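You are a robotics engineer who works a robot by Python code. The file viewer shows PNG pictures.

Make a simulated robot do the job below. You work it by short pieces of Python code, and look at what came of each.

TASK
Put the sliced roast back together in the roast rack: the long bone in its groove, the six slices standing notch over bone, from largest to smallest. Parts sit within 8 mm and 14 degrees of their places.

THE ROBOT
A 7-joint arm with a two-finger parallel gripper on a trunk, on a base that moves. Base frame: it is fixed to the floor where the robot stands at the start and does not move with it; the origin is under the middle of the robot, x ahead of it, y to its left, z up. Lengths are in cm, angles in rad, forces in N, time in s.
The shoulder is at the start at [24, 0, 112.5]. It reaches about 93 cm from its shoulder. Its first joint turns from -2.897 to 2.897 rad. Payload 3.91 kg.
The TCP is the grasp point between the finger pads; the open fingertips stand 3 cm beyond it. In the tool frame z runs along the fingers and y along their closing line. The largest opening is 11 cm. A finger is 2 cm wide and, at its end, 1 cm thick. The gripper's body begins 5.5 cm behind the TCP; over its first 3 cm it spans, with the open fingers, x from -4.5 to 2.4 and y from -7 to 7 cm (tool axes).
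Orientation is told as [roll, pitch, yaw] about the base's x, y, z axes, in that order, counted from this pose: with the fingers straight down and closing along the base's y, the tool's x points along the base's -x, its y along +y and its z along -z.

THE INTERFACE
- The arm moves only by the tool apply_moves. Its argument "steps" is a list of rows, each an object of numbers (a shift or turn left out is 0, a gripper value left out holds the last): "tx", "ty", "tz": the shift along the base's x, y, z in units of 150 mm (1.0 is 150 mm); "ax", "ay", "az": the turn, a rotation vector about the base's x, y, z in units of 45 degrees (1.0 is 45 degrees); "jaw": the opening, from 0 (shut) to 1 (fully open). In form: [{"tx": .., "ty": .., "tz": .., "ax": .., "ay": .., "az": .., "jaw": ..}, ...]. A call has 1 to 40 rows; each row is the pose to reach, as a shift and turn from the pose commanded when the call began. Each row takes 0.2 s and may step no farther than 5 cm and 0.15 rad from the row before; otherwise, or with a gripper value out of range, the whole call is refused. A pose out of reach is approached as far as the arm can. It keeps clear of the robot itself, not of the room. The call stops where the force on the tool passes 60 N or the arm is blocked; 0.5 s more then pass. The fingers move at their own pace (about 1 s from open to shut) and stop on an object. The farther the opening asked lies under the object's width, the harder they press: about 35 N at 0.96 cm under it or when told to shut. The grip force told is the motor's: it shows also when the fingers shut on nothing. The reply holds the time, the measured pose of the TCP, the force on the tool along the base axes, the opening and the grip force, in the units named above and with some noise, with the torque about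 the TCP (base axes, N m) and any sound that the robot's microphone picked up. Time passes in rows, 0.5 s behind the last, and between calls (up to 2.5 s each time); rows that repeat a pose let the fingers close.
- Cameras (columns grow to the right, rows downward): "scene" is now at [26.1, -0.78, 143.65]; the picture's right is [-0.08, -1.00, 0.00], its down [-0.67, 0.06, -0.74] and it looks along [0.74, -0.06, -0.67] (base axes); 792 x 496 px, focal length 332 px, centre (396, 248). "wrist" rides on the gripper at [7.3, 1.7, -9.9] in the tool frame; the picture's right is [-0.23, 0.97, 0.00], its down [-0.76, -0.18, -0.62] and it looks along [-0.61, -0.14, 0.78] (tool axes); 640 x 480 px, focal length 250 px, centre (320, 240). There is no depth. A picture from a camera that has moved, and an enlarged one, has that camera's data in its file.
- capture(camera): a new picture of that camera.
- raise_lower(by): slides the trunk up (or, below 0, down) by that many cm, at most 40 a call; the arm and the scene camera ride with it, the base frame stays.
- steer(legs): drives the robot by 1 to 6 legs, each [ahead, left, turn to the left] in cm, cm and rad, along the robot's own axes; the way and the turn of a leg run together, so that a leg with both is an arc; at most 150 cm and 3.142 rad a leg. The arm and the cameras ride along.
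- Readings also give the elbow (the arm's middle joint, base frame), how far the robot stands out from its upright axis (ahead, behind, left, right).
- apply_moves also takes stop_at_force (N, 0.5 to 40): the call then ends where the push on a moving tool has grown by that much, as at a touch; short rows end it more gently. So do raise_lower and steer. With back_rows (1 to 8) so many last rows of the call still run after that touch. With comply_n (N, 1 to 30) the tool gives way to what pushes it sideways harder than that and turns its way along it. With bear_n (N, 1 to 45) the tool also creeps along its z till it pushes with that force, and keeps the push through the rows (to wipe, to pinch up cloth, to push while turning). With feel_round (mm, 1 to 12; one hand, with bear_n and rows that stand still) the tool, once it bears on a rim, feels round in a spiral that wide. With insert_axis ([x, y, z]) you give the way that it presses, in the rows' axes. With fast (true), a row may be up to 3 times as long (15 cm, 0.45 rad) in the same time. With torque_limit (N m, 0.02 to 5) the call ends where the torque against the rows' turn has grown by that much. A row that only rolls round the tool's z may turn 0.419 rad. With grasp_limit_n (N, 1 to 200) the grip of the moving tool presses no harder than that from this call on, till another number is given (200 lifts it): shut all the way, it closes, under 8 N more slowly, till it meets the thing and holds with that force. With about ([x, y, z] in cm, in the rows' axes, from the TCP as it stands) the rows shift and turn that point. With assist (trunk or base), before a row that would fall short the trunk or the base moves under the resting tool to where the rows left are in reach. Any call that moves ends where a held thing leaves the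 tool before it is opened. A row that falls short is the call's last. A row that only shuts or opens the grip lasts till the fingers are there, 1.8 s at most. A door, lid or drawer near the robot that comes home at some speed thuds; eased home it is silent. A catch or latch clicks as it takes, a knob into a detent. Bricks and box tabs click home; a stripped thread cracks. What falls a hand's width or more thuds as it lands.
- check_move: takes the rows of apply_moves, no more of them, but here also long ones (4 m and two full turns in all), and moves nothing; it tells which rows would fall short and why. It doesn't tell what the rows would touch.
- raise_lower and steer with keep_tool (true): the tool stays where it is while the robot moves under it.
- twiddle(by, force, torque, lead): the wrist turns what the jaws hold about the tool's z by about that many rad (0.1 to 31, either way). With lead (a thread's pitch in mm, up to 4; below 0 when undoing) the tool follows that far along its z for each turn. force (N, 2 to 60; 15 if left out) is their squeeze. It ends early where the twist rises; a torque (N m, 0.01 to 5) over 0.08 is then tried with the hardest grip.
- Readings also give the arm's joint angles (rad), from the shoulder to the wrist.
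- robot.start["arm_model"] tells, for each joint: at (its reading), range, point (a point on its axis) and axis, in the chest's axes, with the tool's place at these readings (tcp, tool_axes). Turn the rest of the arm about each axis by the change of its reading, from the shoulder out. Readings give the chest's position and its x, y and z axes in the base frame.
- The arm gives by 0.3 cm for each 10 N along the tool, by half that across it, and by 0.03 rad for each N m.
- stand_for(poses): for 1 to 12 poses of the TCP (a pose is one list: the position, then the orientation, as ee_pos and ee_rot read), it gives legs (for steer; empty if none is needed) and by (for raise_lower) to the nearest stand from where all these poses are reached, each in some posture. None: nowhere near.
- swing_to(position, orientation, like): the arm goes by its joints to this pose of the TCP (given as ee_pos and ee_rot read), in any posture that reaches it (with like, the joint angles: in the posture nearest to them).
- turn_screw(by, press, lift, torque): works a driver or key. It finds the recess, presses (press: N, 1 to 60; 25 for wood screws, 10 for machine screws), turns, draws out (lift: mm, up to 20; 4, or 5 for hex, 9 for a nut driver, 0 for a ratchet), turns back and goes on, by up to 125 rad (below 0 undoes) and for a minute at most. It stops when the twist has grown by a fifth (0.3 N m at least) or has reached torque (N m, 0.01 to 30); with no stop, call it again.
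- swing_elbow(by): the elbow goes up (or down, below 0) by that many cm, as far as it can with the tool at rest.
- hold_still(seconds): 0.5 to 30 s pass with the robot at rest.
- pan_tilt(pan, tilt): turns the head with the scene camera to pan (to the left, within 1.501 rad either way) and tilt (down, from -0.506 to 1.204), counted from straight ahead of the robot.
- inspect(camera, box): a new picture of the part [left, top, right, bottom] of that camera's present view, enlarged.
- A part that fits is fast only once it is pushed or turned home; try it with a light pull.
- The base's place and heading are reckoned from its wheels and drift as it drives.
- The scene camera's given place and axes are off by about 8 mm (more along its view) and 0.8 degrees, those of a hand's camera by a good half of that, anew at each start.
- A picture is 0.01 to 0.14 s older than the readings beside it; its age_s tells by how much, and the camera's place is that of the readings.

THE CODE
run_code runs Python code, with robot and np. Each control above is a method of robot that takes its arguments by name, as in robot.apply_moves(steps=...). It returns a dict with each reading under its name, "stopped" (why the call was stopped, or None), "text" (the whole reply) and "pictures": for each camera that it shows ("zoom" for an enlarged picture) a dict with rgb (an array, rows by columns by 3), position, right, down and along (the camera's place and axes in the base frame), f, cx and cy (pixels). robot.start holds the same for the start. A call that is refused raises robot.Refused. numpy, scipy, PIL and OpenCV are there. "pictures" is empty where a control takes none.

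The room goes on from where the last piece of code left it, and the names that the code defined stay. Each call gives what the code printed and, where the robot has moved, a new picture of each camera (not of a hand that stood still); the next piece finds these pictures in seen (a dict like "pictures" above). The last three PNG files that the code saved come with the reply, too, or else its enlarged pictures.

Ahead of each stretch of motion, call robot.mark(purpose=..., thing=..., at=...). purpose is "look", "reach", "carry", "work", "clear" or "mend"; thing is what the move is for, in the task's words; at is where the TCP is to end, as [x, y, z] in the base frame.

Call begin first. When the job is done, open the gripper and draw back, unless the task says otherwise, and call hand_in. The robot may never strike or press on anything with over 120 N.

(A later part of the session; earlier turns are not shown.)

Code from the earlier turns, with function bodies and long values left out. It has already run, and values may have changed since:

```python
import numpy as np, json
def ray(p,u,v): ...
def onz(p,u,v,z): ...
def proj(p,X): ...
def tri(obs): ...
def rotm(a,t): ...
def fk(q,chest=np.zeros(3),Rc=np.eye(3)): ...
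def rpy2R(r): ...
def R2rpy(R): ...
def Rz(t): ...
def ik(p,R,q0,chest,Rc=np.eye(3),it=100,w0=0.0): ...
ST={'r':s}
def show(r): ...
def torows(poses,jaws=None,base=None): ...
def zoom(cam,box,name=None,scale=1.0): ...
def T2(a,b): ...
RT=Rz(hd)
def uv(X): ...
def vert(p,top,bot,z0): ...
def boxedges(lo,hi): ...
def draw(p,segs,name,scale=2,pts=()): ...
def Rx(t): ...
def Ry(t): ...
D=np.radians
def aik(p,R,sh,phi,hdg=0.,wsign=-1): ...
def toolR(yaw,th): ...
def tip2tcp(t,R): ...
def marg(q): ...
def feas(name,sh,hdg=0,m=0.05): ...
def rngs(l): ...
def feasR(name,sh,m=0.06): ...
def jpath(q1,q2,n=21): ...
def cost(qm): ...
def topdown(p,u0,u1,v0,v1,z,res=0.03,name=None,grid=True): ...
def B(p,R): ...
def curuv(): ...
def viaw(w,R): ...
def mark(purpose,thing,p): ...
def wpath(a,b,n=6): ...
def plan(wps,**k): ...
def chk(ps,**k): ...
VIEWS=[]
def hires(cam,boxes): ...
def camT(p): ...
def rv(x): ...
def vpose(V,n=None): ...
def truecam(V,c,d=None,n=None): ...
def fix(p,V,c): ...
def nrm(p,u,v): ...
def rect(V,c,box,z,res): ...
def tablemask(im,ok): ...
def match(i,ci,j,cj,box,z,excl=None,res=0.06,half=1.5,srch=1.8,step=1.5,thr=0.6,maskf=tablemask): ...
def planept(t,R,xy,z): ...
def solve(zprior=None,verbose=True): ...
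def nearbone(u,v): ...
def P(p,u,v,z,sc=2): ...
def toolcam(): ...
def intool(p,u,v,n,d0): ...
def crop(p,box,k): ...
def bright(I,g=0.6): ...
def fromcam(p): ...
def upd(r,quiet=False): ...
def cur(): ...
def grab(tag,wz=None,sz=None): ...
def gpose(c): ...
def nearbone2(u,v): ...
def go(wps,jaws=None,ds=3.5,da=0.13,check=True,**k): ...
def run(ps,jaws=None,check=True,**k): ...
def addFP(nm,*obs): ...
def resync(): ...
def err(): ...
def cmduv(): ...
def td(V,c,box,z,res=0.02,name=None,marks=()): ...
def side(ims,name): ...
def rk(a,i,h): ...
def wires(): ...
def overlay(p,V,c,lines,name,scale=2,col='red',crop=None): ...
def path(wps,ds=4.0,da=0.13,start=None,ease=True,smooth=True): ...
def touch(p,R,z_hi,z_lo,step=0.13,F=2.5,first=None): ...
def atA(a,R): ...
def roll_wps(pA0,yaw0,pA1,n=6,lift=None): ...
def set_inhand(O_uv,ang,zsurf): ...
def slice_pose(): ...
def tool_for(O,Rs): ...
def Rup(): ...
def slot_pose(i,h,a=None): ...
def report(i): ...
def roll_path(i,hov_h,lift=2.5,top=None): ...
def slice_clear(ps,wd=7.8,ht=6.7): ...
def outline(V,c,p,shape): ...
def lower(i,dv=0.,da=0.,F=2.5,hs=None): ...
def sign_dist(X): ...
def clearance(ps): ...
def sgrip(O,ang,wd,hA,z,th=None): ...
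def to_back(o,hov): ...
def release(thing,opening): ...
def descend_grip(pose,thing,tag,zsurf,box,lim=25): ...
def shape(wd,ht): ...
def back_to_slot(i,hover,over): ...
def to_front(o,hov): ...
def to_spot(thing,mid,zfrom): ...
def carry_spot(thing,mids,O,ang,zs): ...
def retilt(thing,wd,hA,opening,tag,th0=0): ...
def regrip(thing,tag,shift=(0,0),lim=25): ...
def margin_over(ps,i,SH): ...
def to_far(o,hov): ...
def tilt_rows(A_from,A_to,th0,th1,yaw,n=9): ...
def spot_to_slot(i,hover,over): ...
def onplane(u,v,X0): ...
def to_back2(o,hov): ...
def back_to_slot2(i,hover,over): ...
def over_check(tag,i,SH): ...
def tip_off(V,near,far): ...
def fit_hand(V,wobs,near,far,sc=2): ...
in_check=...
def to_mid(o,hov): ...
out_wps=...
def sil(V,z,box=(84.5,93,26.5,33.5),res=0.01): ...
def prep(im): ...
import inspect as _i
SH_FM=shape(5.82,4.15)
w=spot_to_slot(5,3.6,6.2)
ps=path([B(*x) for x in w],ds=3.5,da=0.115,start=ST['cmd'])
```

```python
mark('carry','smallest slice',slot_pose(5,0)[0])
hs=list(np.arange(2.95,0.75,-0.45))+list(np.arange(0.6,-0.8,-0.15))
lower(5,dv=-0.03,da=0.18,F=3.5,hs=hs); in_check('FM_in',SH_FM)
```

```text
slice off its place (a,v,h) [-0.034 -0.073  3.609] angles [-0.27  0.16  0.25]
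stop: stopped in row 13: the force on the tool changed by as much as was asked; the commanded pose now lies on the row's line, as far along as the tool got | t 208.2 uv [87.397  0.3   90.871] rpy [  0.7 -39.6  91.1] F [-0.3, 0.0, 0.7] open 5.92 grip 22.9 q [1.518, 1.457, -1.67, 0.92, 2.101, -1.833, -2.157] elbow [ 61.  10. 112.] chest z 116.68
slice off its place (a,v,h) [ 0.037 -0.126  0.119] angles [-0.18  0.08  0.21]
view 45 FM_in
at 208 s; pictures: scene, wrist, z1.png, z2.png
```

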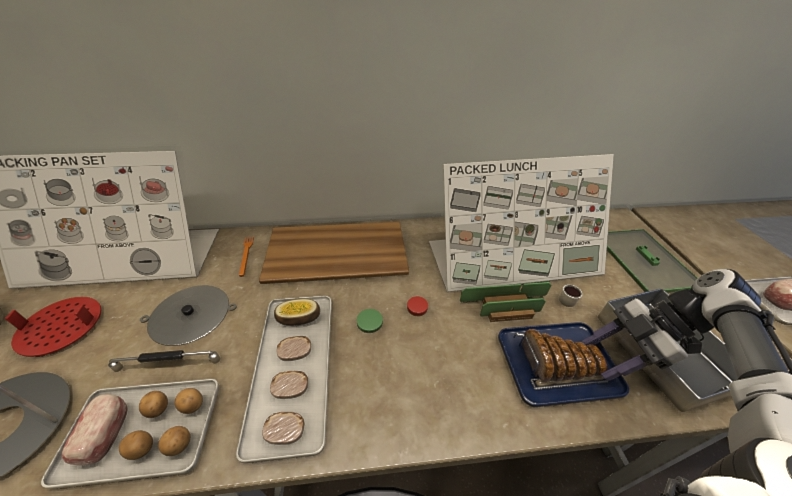

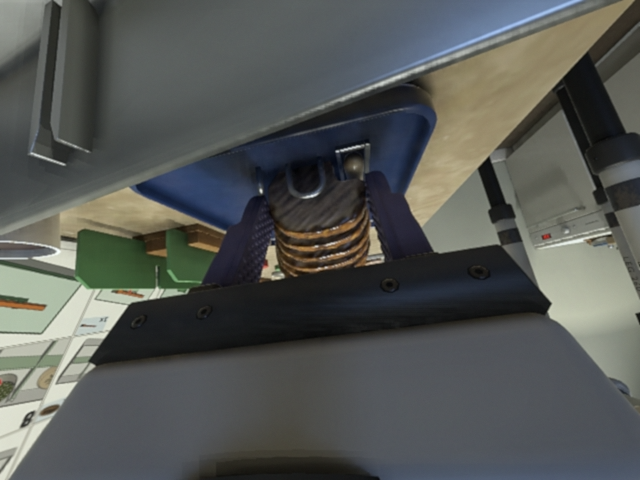

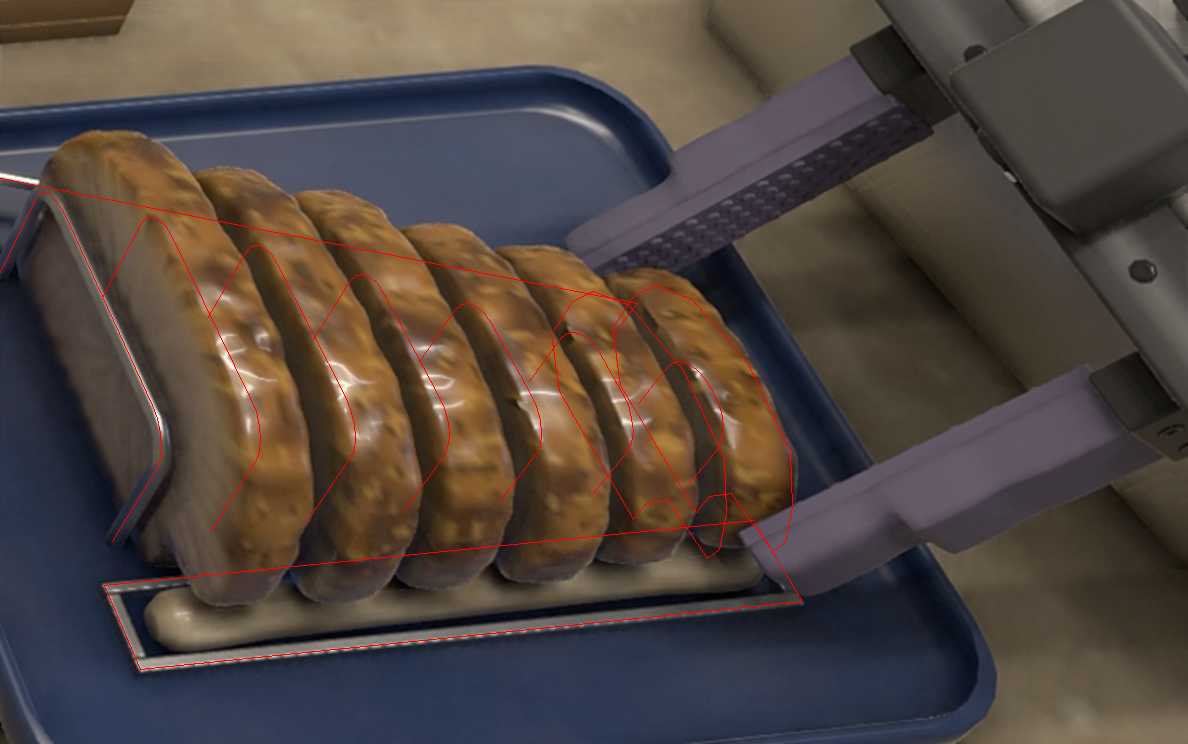

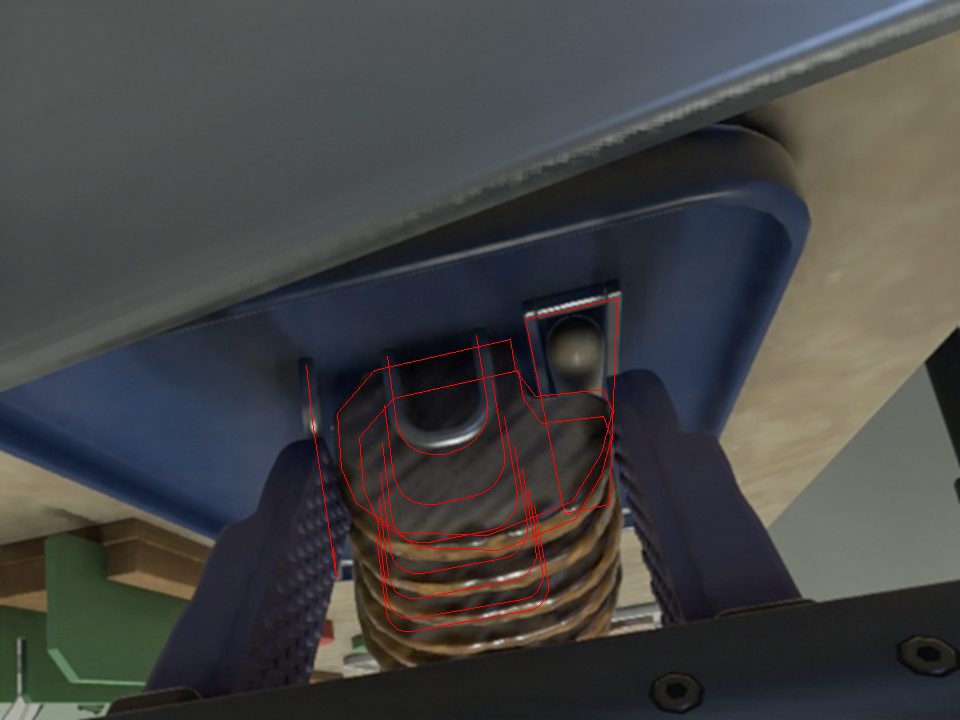

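```python
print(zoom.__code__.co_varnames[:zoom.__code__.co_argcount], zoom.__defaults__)
for L in wires():
    L=np.array(L); print(len(L), np.round(L[0],2), np.round(L[-1],2), round(L[:,2].max(),2))
p,R=curuv()
print(p, np.round(R,3))
for s in (1,-1):
    for x in (-1,1):
        for y in (2.96,3.96):
            print(s,x,y,np.round(p+R@np.array([x,s*y,3.0]),2))
z=zoom('wrist',[245,130,395,242],'za.png',2)
z=zoom('scene',[570,335,630,390],'zb.png',2)
```

```text
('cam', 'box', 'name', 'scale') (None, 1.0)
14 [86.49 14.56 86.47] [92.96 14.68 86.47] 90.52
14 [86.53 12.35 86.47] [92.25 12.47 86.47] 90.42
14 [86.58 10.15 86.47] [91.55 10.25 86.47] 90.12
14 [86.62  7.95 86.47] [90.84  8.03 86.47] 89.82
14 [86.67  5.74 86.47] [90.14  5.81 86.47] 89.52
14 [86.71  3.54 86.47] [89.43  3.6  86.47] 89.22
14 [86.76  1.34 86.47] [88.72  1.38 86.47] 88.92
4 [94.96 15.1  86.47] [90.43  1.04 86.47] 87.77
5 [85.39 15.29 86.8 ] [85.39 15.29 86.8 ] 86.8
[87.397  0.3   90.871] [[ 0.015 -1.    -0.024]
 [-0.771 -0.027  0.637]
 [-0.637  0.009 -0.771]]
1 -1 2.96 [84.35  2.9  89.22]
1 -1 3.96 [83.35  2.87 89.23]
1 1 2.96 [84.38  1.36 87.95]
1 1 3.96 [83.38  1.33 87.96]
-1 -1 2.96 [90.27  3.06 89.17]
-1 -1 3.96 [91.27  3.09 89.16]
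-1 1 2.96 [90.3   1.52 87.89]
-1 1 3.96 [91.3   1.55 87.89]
at 208 s; pictures: za.png, zb.png
```

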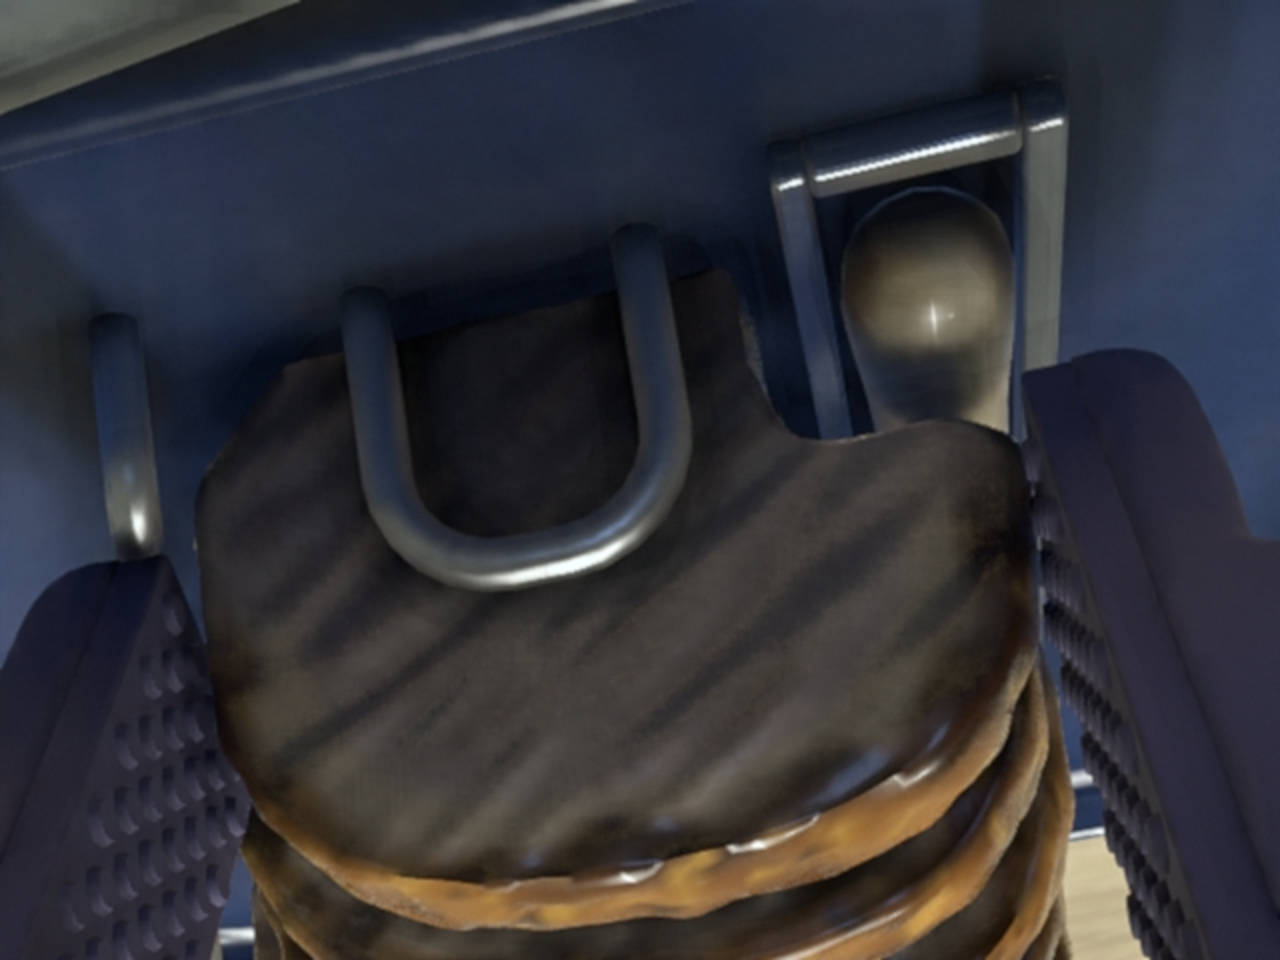

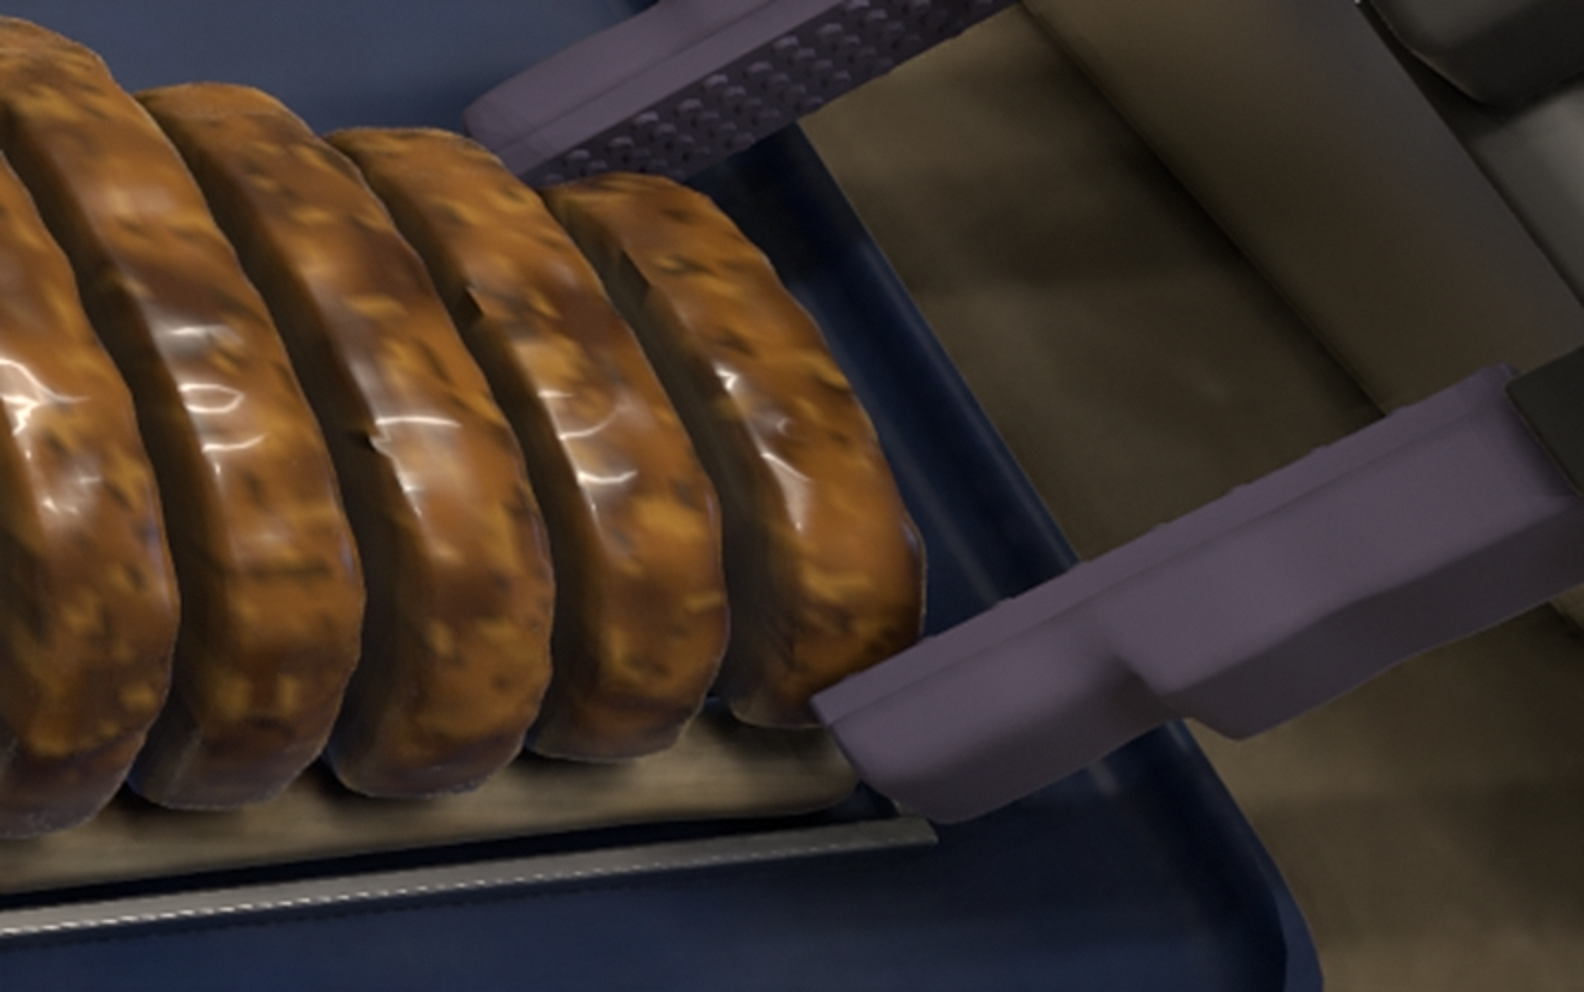

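```python
ow=out_wps()
for x in ow: print(np.round(x[0],2))
p,R=cmduv(); print('cmd',p)
W=list(ow)+[(ow[-1][0]+np.array([-3,0.5,5.0]),ow[-1][1]),(ow[-1][0]+np.array([-9,1.0,8.0]),ow[-1][1])]
ps=path([B(*x) for x in W],ds=3.0,start=ST['cmd'])
print(len(ps)); 
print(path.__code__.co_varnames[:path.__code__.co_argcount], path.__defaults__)
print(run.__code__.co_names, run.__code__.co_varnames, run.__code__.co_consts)
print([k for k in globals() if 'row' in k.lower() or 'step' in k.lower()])
for q_ in ps: print(np.round(RT.T@q_[0],2))
print(clearance(ps))
```

```text
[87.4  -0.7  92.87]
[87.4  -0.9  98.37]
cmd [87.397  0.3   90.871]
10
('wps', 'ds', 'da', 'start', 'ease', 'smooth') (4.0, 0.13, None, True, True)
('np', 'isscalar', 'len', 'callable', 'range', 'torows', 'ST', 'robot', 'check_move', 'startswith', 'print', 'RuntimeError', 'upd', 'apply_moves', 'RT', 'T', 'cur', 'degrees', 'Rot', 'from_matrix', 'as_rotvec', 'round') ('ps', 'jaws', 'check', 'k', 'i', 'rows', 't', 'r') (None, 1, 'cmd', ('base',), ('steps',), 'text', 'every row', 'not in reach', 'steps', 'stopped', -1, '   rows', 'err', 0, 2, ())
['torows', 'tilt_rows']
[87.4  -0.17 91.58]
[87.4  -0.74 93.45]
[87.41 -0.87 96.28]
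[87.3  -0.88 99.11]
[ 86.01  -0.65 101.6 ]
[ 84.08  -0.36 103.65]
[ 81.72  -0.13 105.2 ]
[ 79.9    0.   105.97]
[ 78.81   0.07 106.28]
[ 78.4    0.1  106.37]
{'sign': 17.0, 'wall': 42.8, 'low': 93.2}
at 208 s; pictures: none, as the robot has not moved
```

```python
jw=[7.0,7.0,7.0,7.6,9.0,10.2,11,11,11,11]
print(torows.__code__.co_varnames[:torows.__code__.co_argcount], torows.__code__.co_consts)
rows=torows(ps,[j for j in jw],base=ST['cmd'])
print(rows[0],rows[-1])
```

```text
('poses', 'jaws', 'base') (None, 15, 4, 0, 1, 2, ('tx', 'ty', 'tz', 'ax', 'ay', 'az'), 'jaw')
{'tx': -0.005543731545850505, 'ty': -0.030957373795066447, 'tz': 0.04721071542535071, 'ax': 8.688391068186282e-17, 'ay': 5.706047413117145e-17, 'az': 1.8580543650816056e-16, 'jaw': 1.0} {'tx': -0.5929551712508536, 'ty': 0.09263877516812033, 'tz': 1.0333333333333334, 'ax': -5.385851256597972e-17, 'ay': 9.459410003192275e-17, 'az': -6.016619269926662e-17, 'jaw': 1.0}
at 208 s; pictures: none, as the robot has not moved
```

```python
jw=[j/11 for j in [7.0,7.0,7.0,7.6,9.0,10.2,11,11,11,11]]
rows=torows(ps,jw,base=ST['cmd']); t=robot.check_move(steps=rows)['text']; print(t)
assert t.startswith('every row')
mark('clear','smallest slice',W[-1][0])
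r=robot.apply_moves(steps=[dict(jaw=7.0/11)]); upd(r)
assert abs(r['opening']-7.0)<0.35
r=run(ps,jaws=jw)
z=zoom('scene',[495,310,640,410],'za.png',2)
z=zoom('scene',[520,322,620,397],'zb.png',2)
```

```text
every row is in reach
stop: None | t 209.1 uv [87.41   0.468 90.862] rpy [  0.7 -39.8  91.1] F [-0.8, -0.4, -0.9] open 7.0 grip 0.0 q [1.518, 1.456, -1.669, 0.92, 2.101, -1.834, -2.155] elbow [ 60.  10. 112.] chest z 116.69
stop: None | t 211.5 uv [ 78.276   0.122 106.37 ] rpy [  0.9 -39.8  91. ] F [0.8, -0.4, -0.5] open 11.02 grip 0.1 q [1.782, 1.689, -1.593, 1.197, 2.286, -1.976, -2.051] elbow [ 51.  10. 121.] chest z 116.87
   rows 10 err [-0.121  0.022 -0.001] [0.21 0.2  0.01]
at 212 s; pictures: scene, wrist, za.png, zb.png
```

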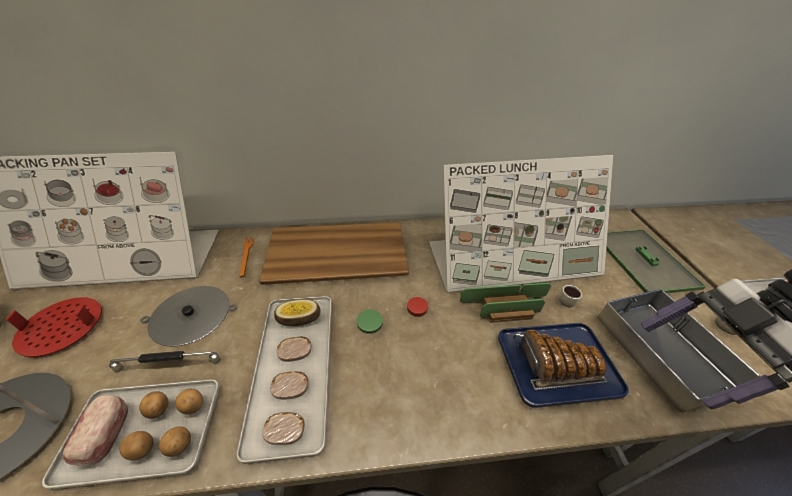

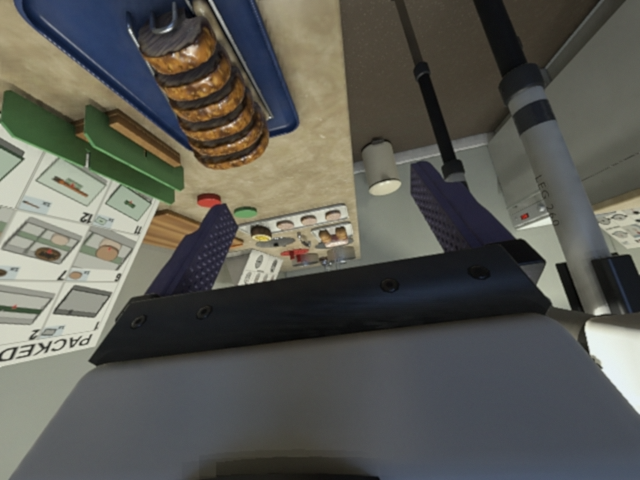

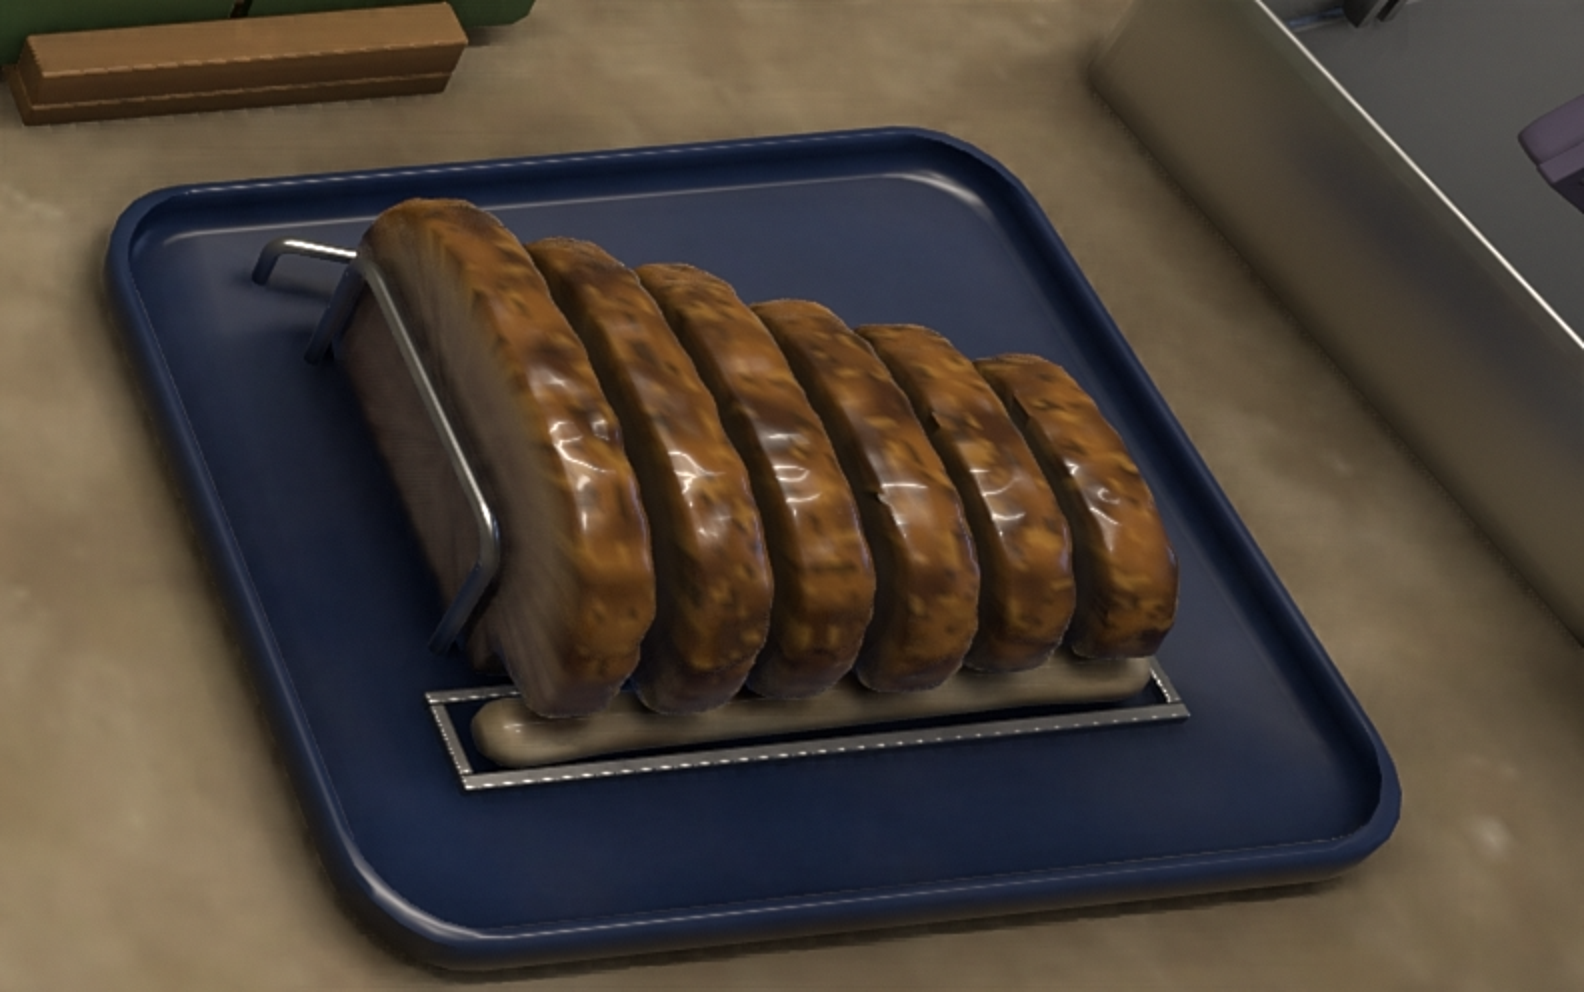

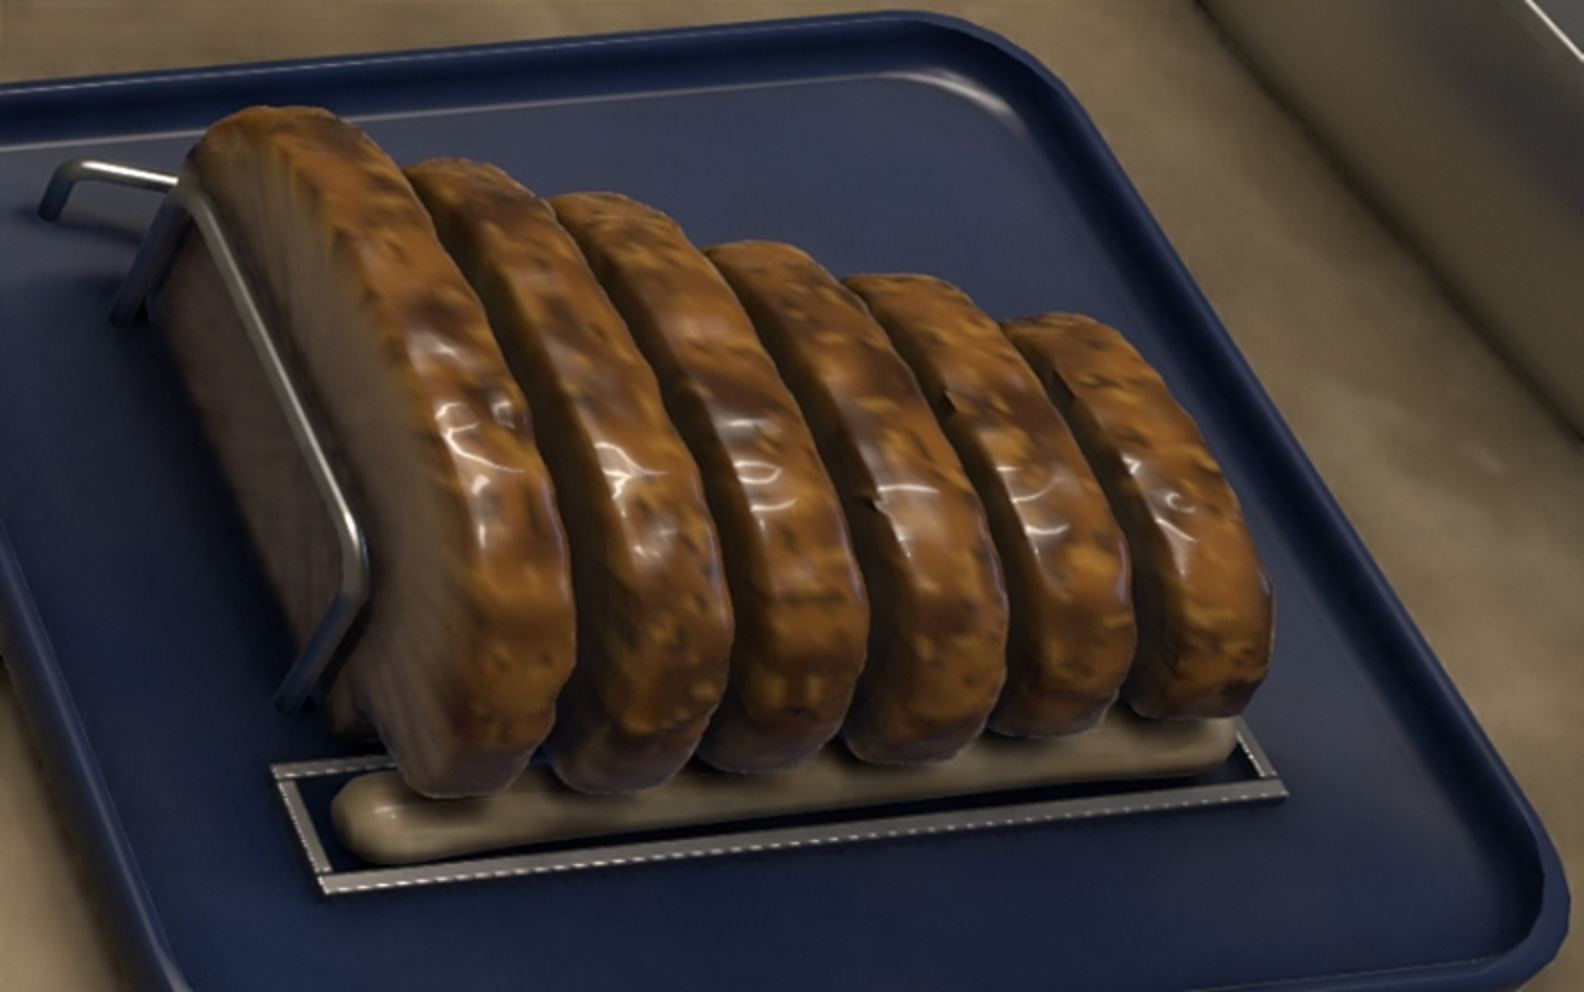

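```python
z=zoom('wrist',[90,0,330,180],'za.png',2)
from PIL import Image
s0=robot.start['pictures']['scene']; s1=robot.capture(camera='scene')['pictures']['scene']
print(np.round(s0['position'],1),np.round(s1['position'],1),np.round(s0['along'],2),np.round(s1['along'],2))
Image.fromarray(np.vstack([s0['rgb'],s1['rgb']]).astype('uint8')).resize((1188,1488)).save('cmp.png')
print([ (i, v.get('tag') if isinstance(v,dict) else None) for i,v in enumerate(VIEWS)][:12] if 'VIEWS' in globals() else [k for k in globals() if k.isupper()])
```

```text
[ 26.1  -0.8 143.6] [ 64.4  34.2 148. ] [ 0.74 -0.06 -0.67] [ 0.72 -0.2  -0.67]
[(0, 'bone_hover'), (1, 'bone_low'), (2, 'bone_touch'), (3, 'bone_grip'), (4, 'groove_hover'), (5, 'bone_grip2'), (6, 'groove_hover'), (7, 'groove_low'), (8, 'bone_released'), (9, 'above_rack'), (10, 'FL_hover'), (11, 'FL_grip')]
at 212 s; pictures: za.png, cmp.png
```

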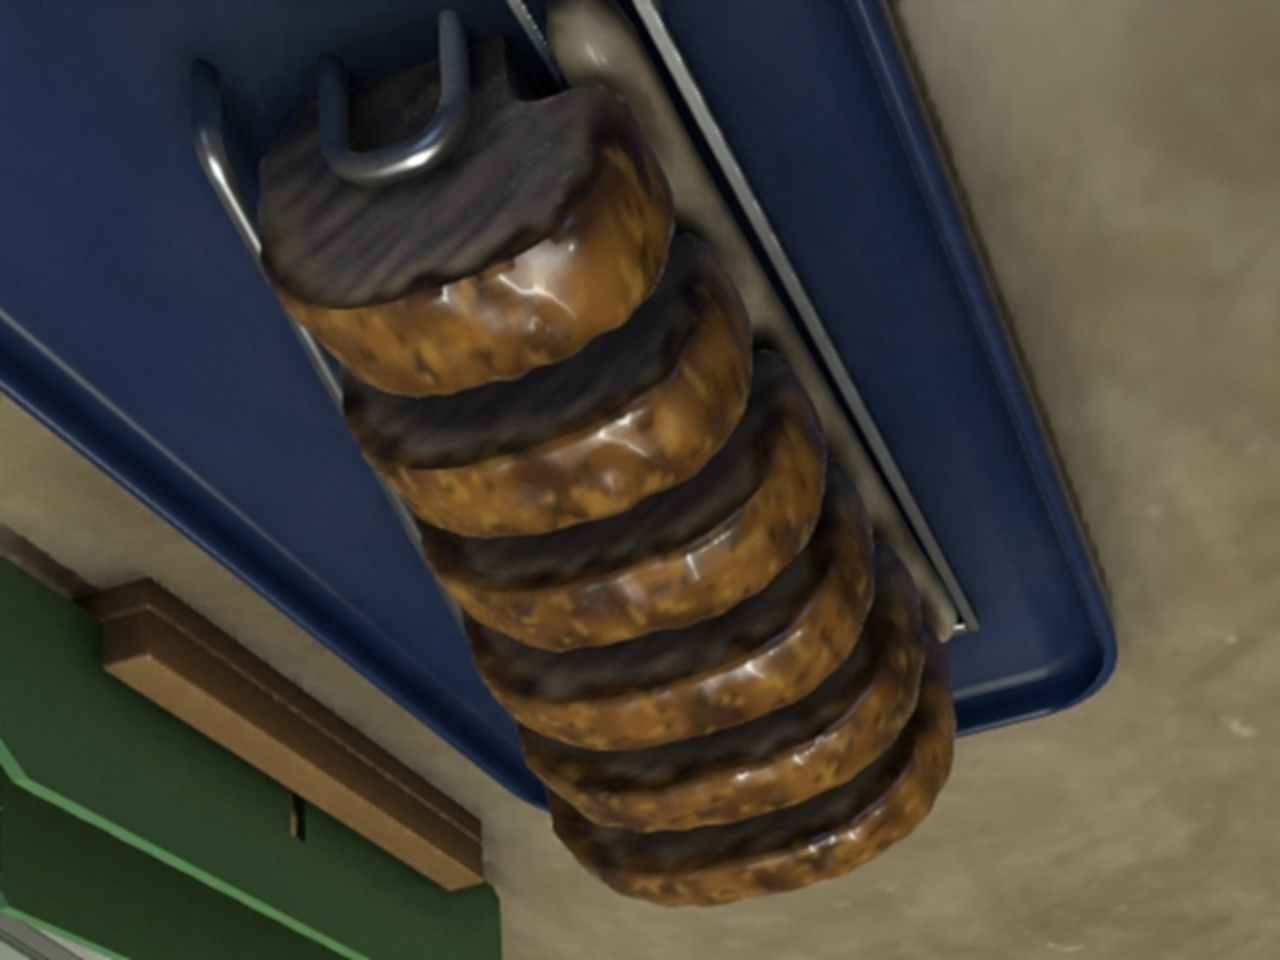

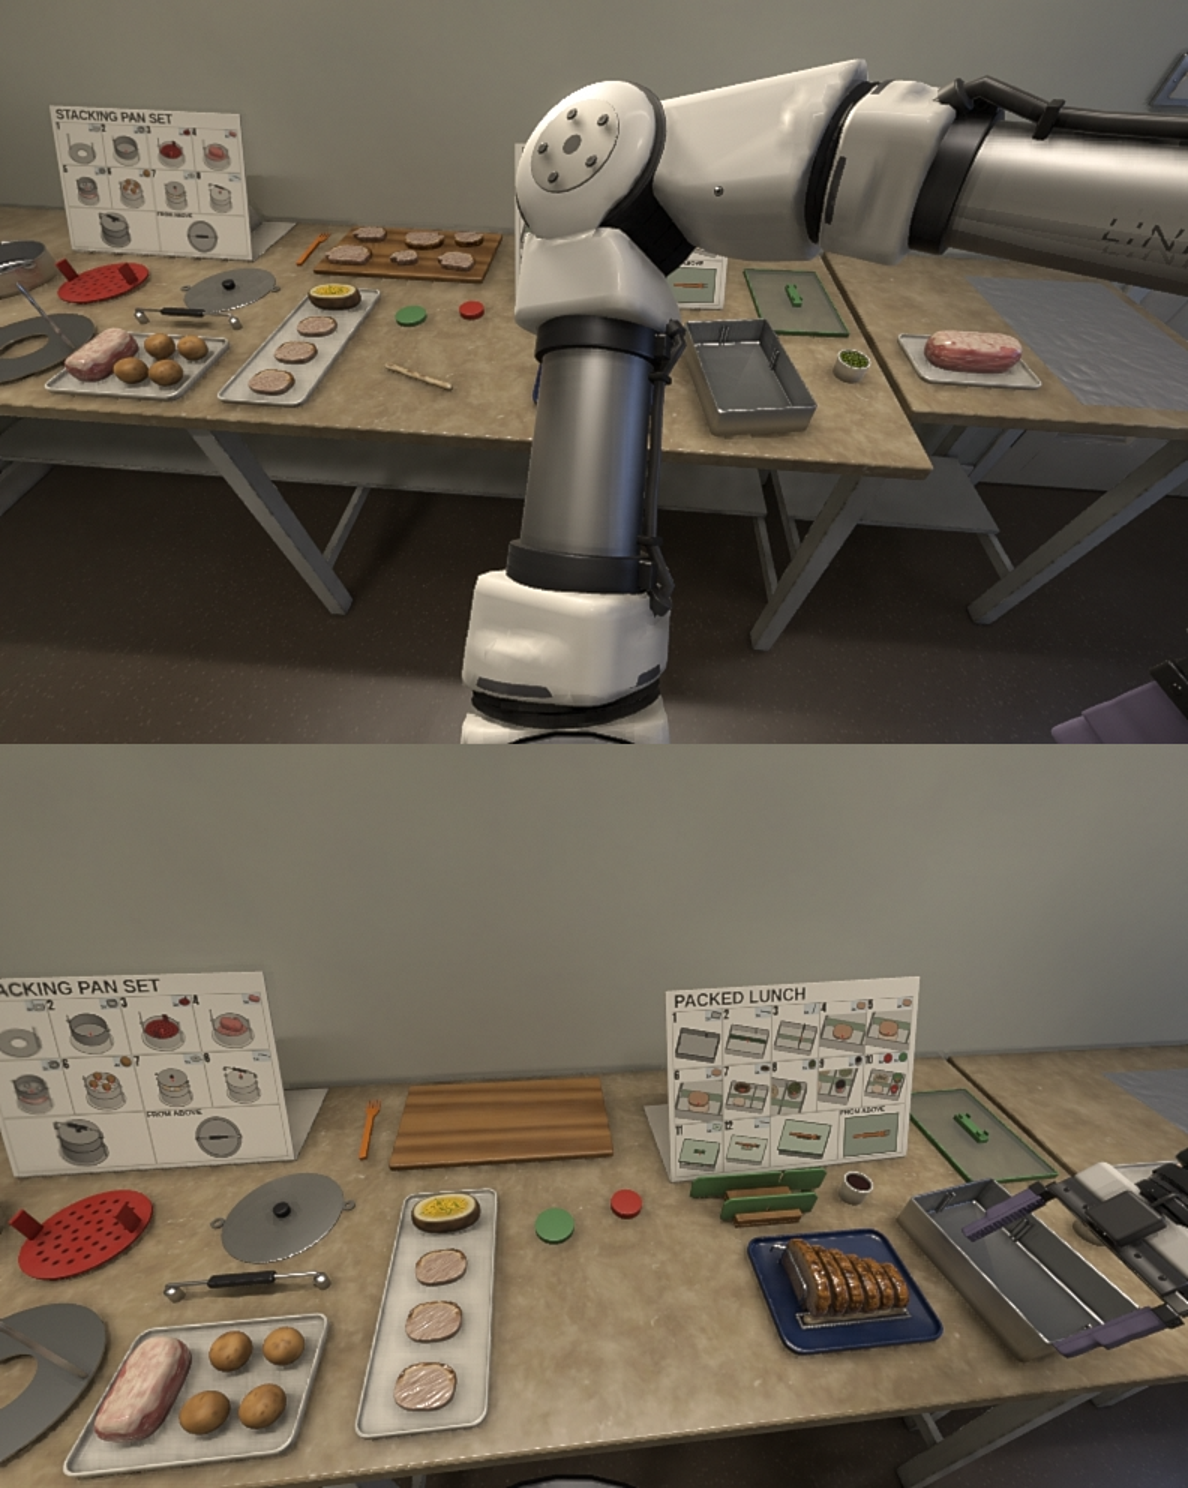

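Request:
hand_in()

```text
Handed in.
```

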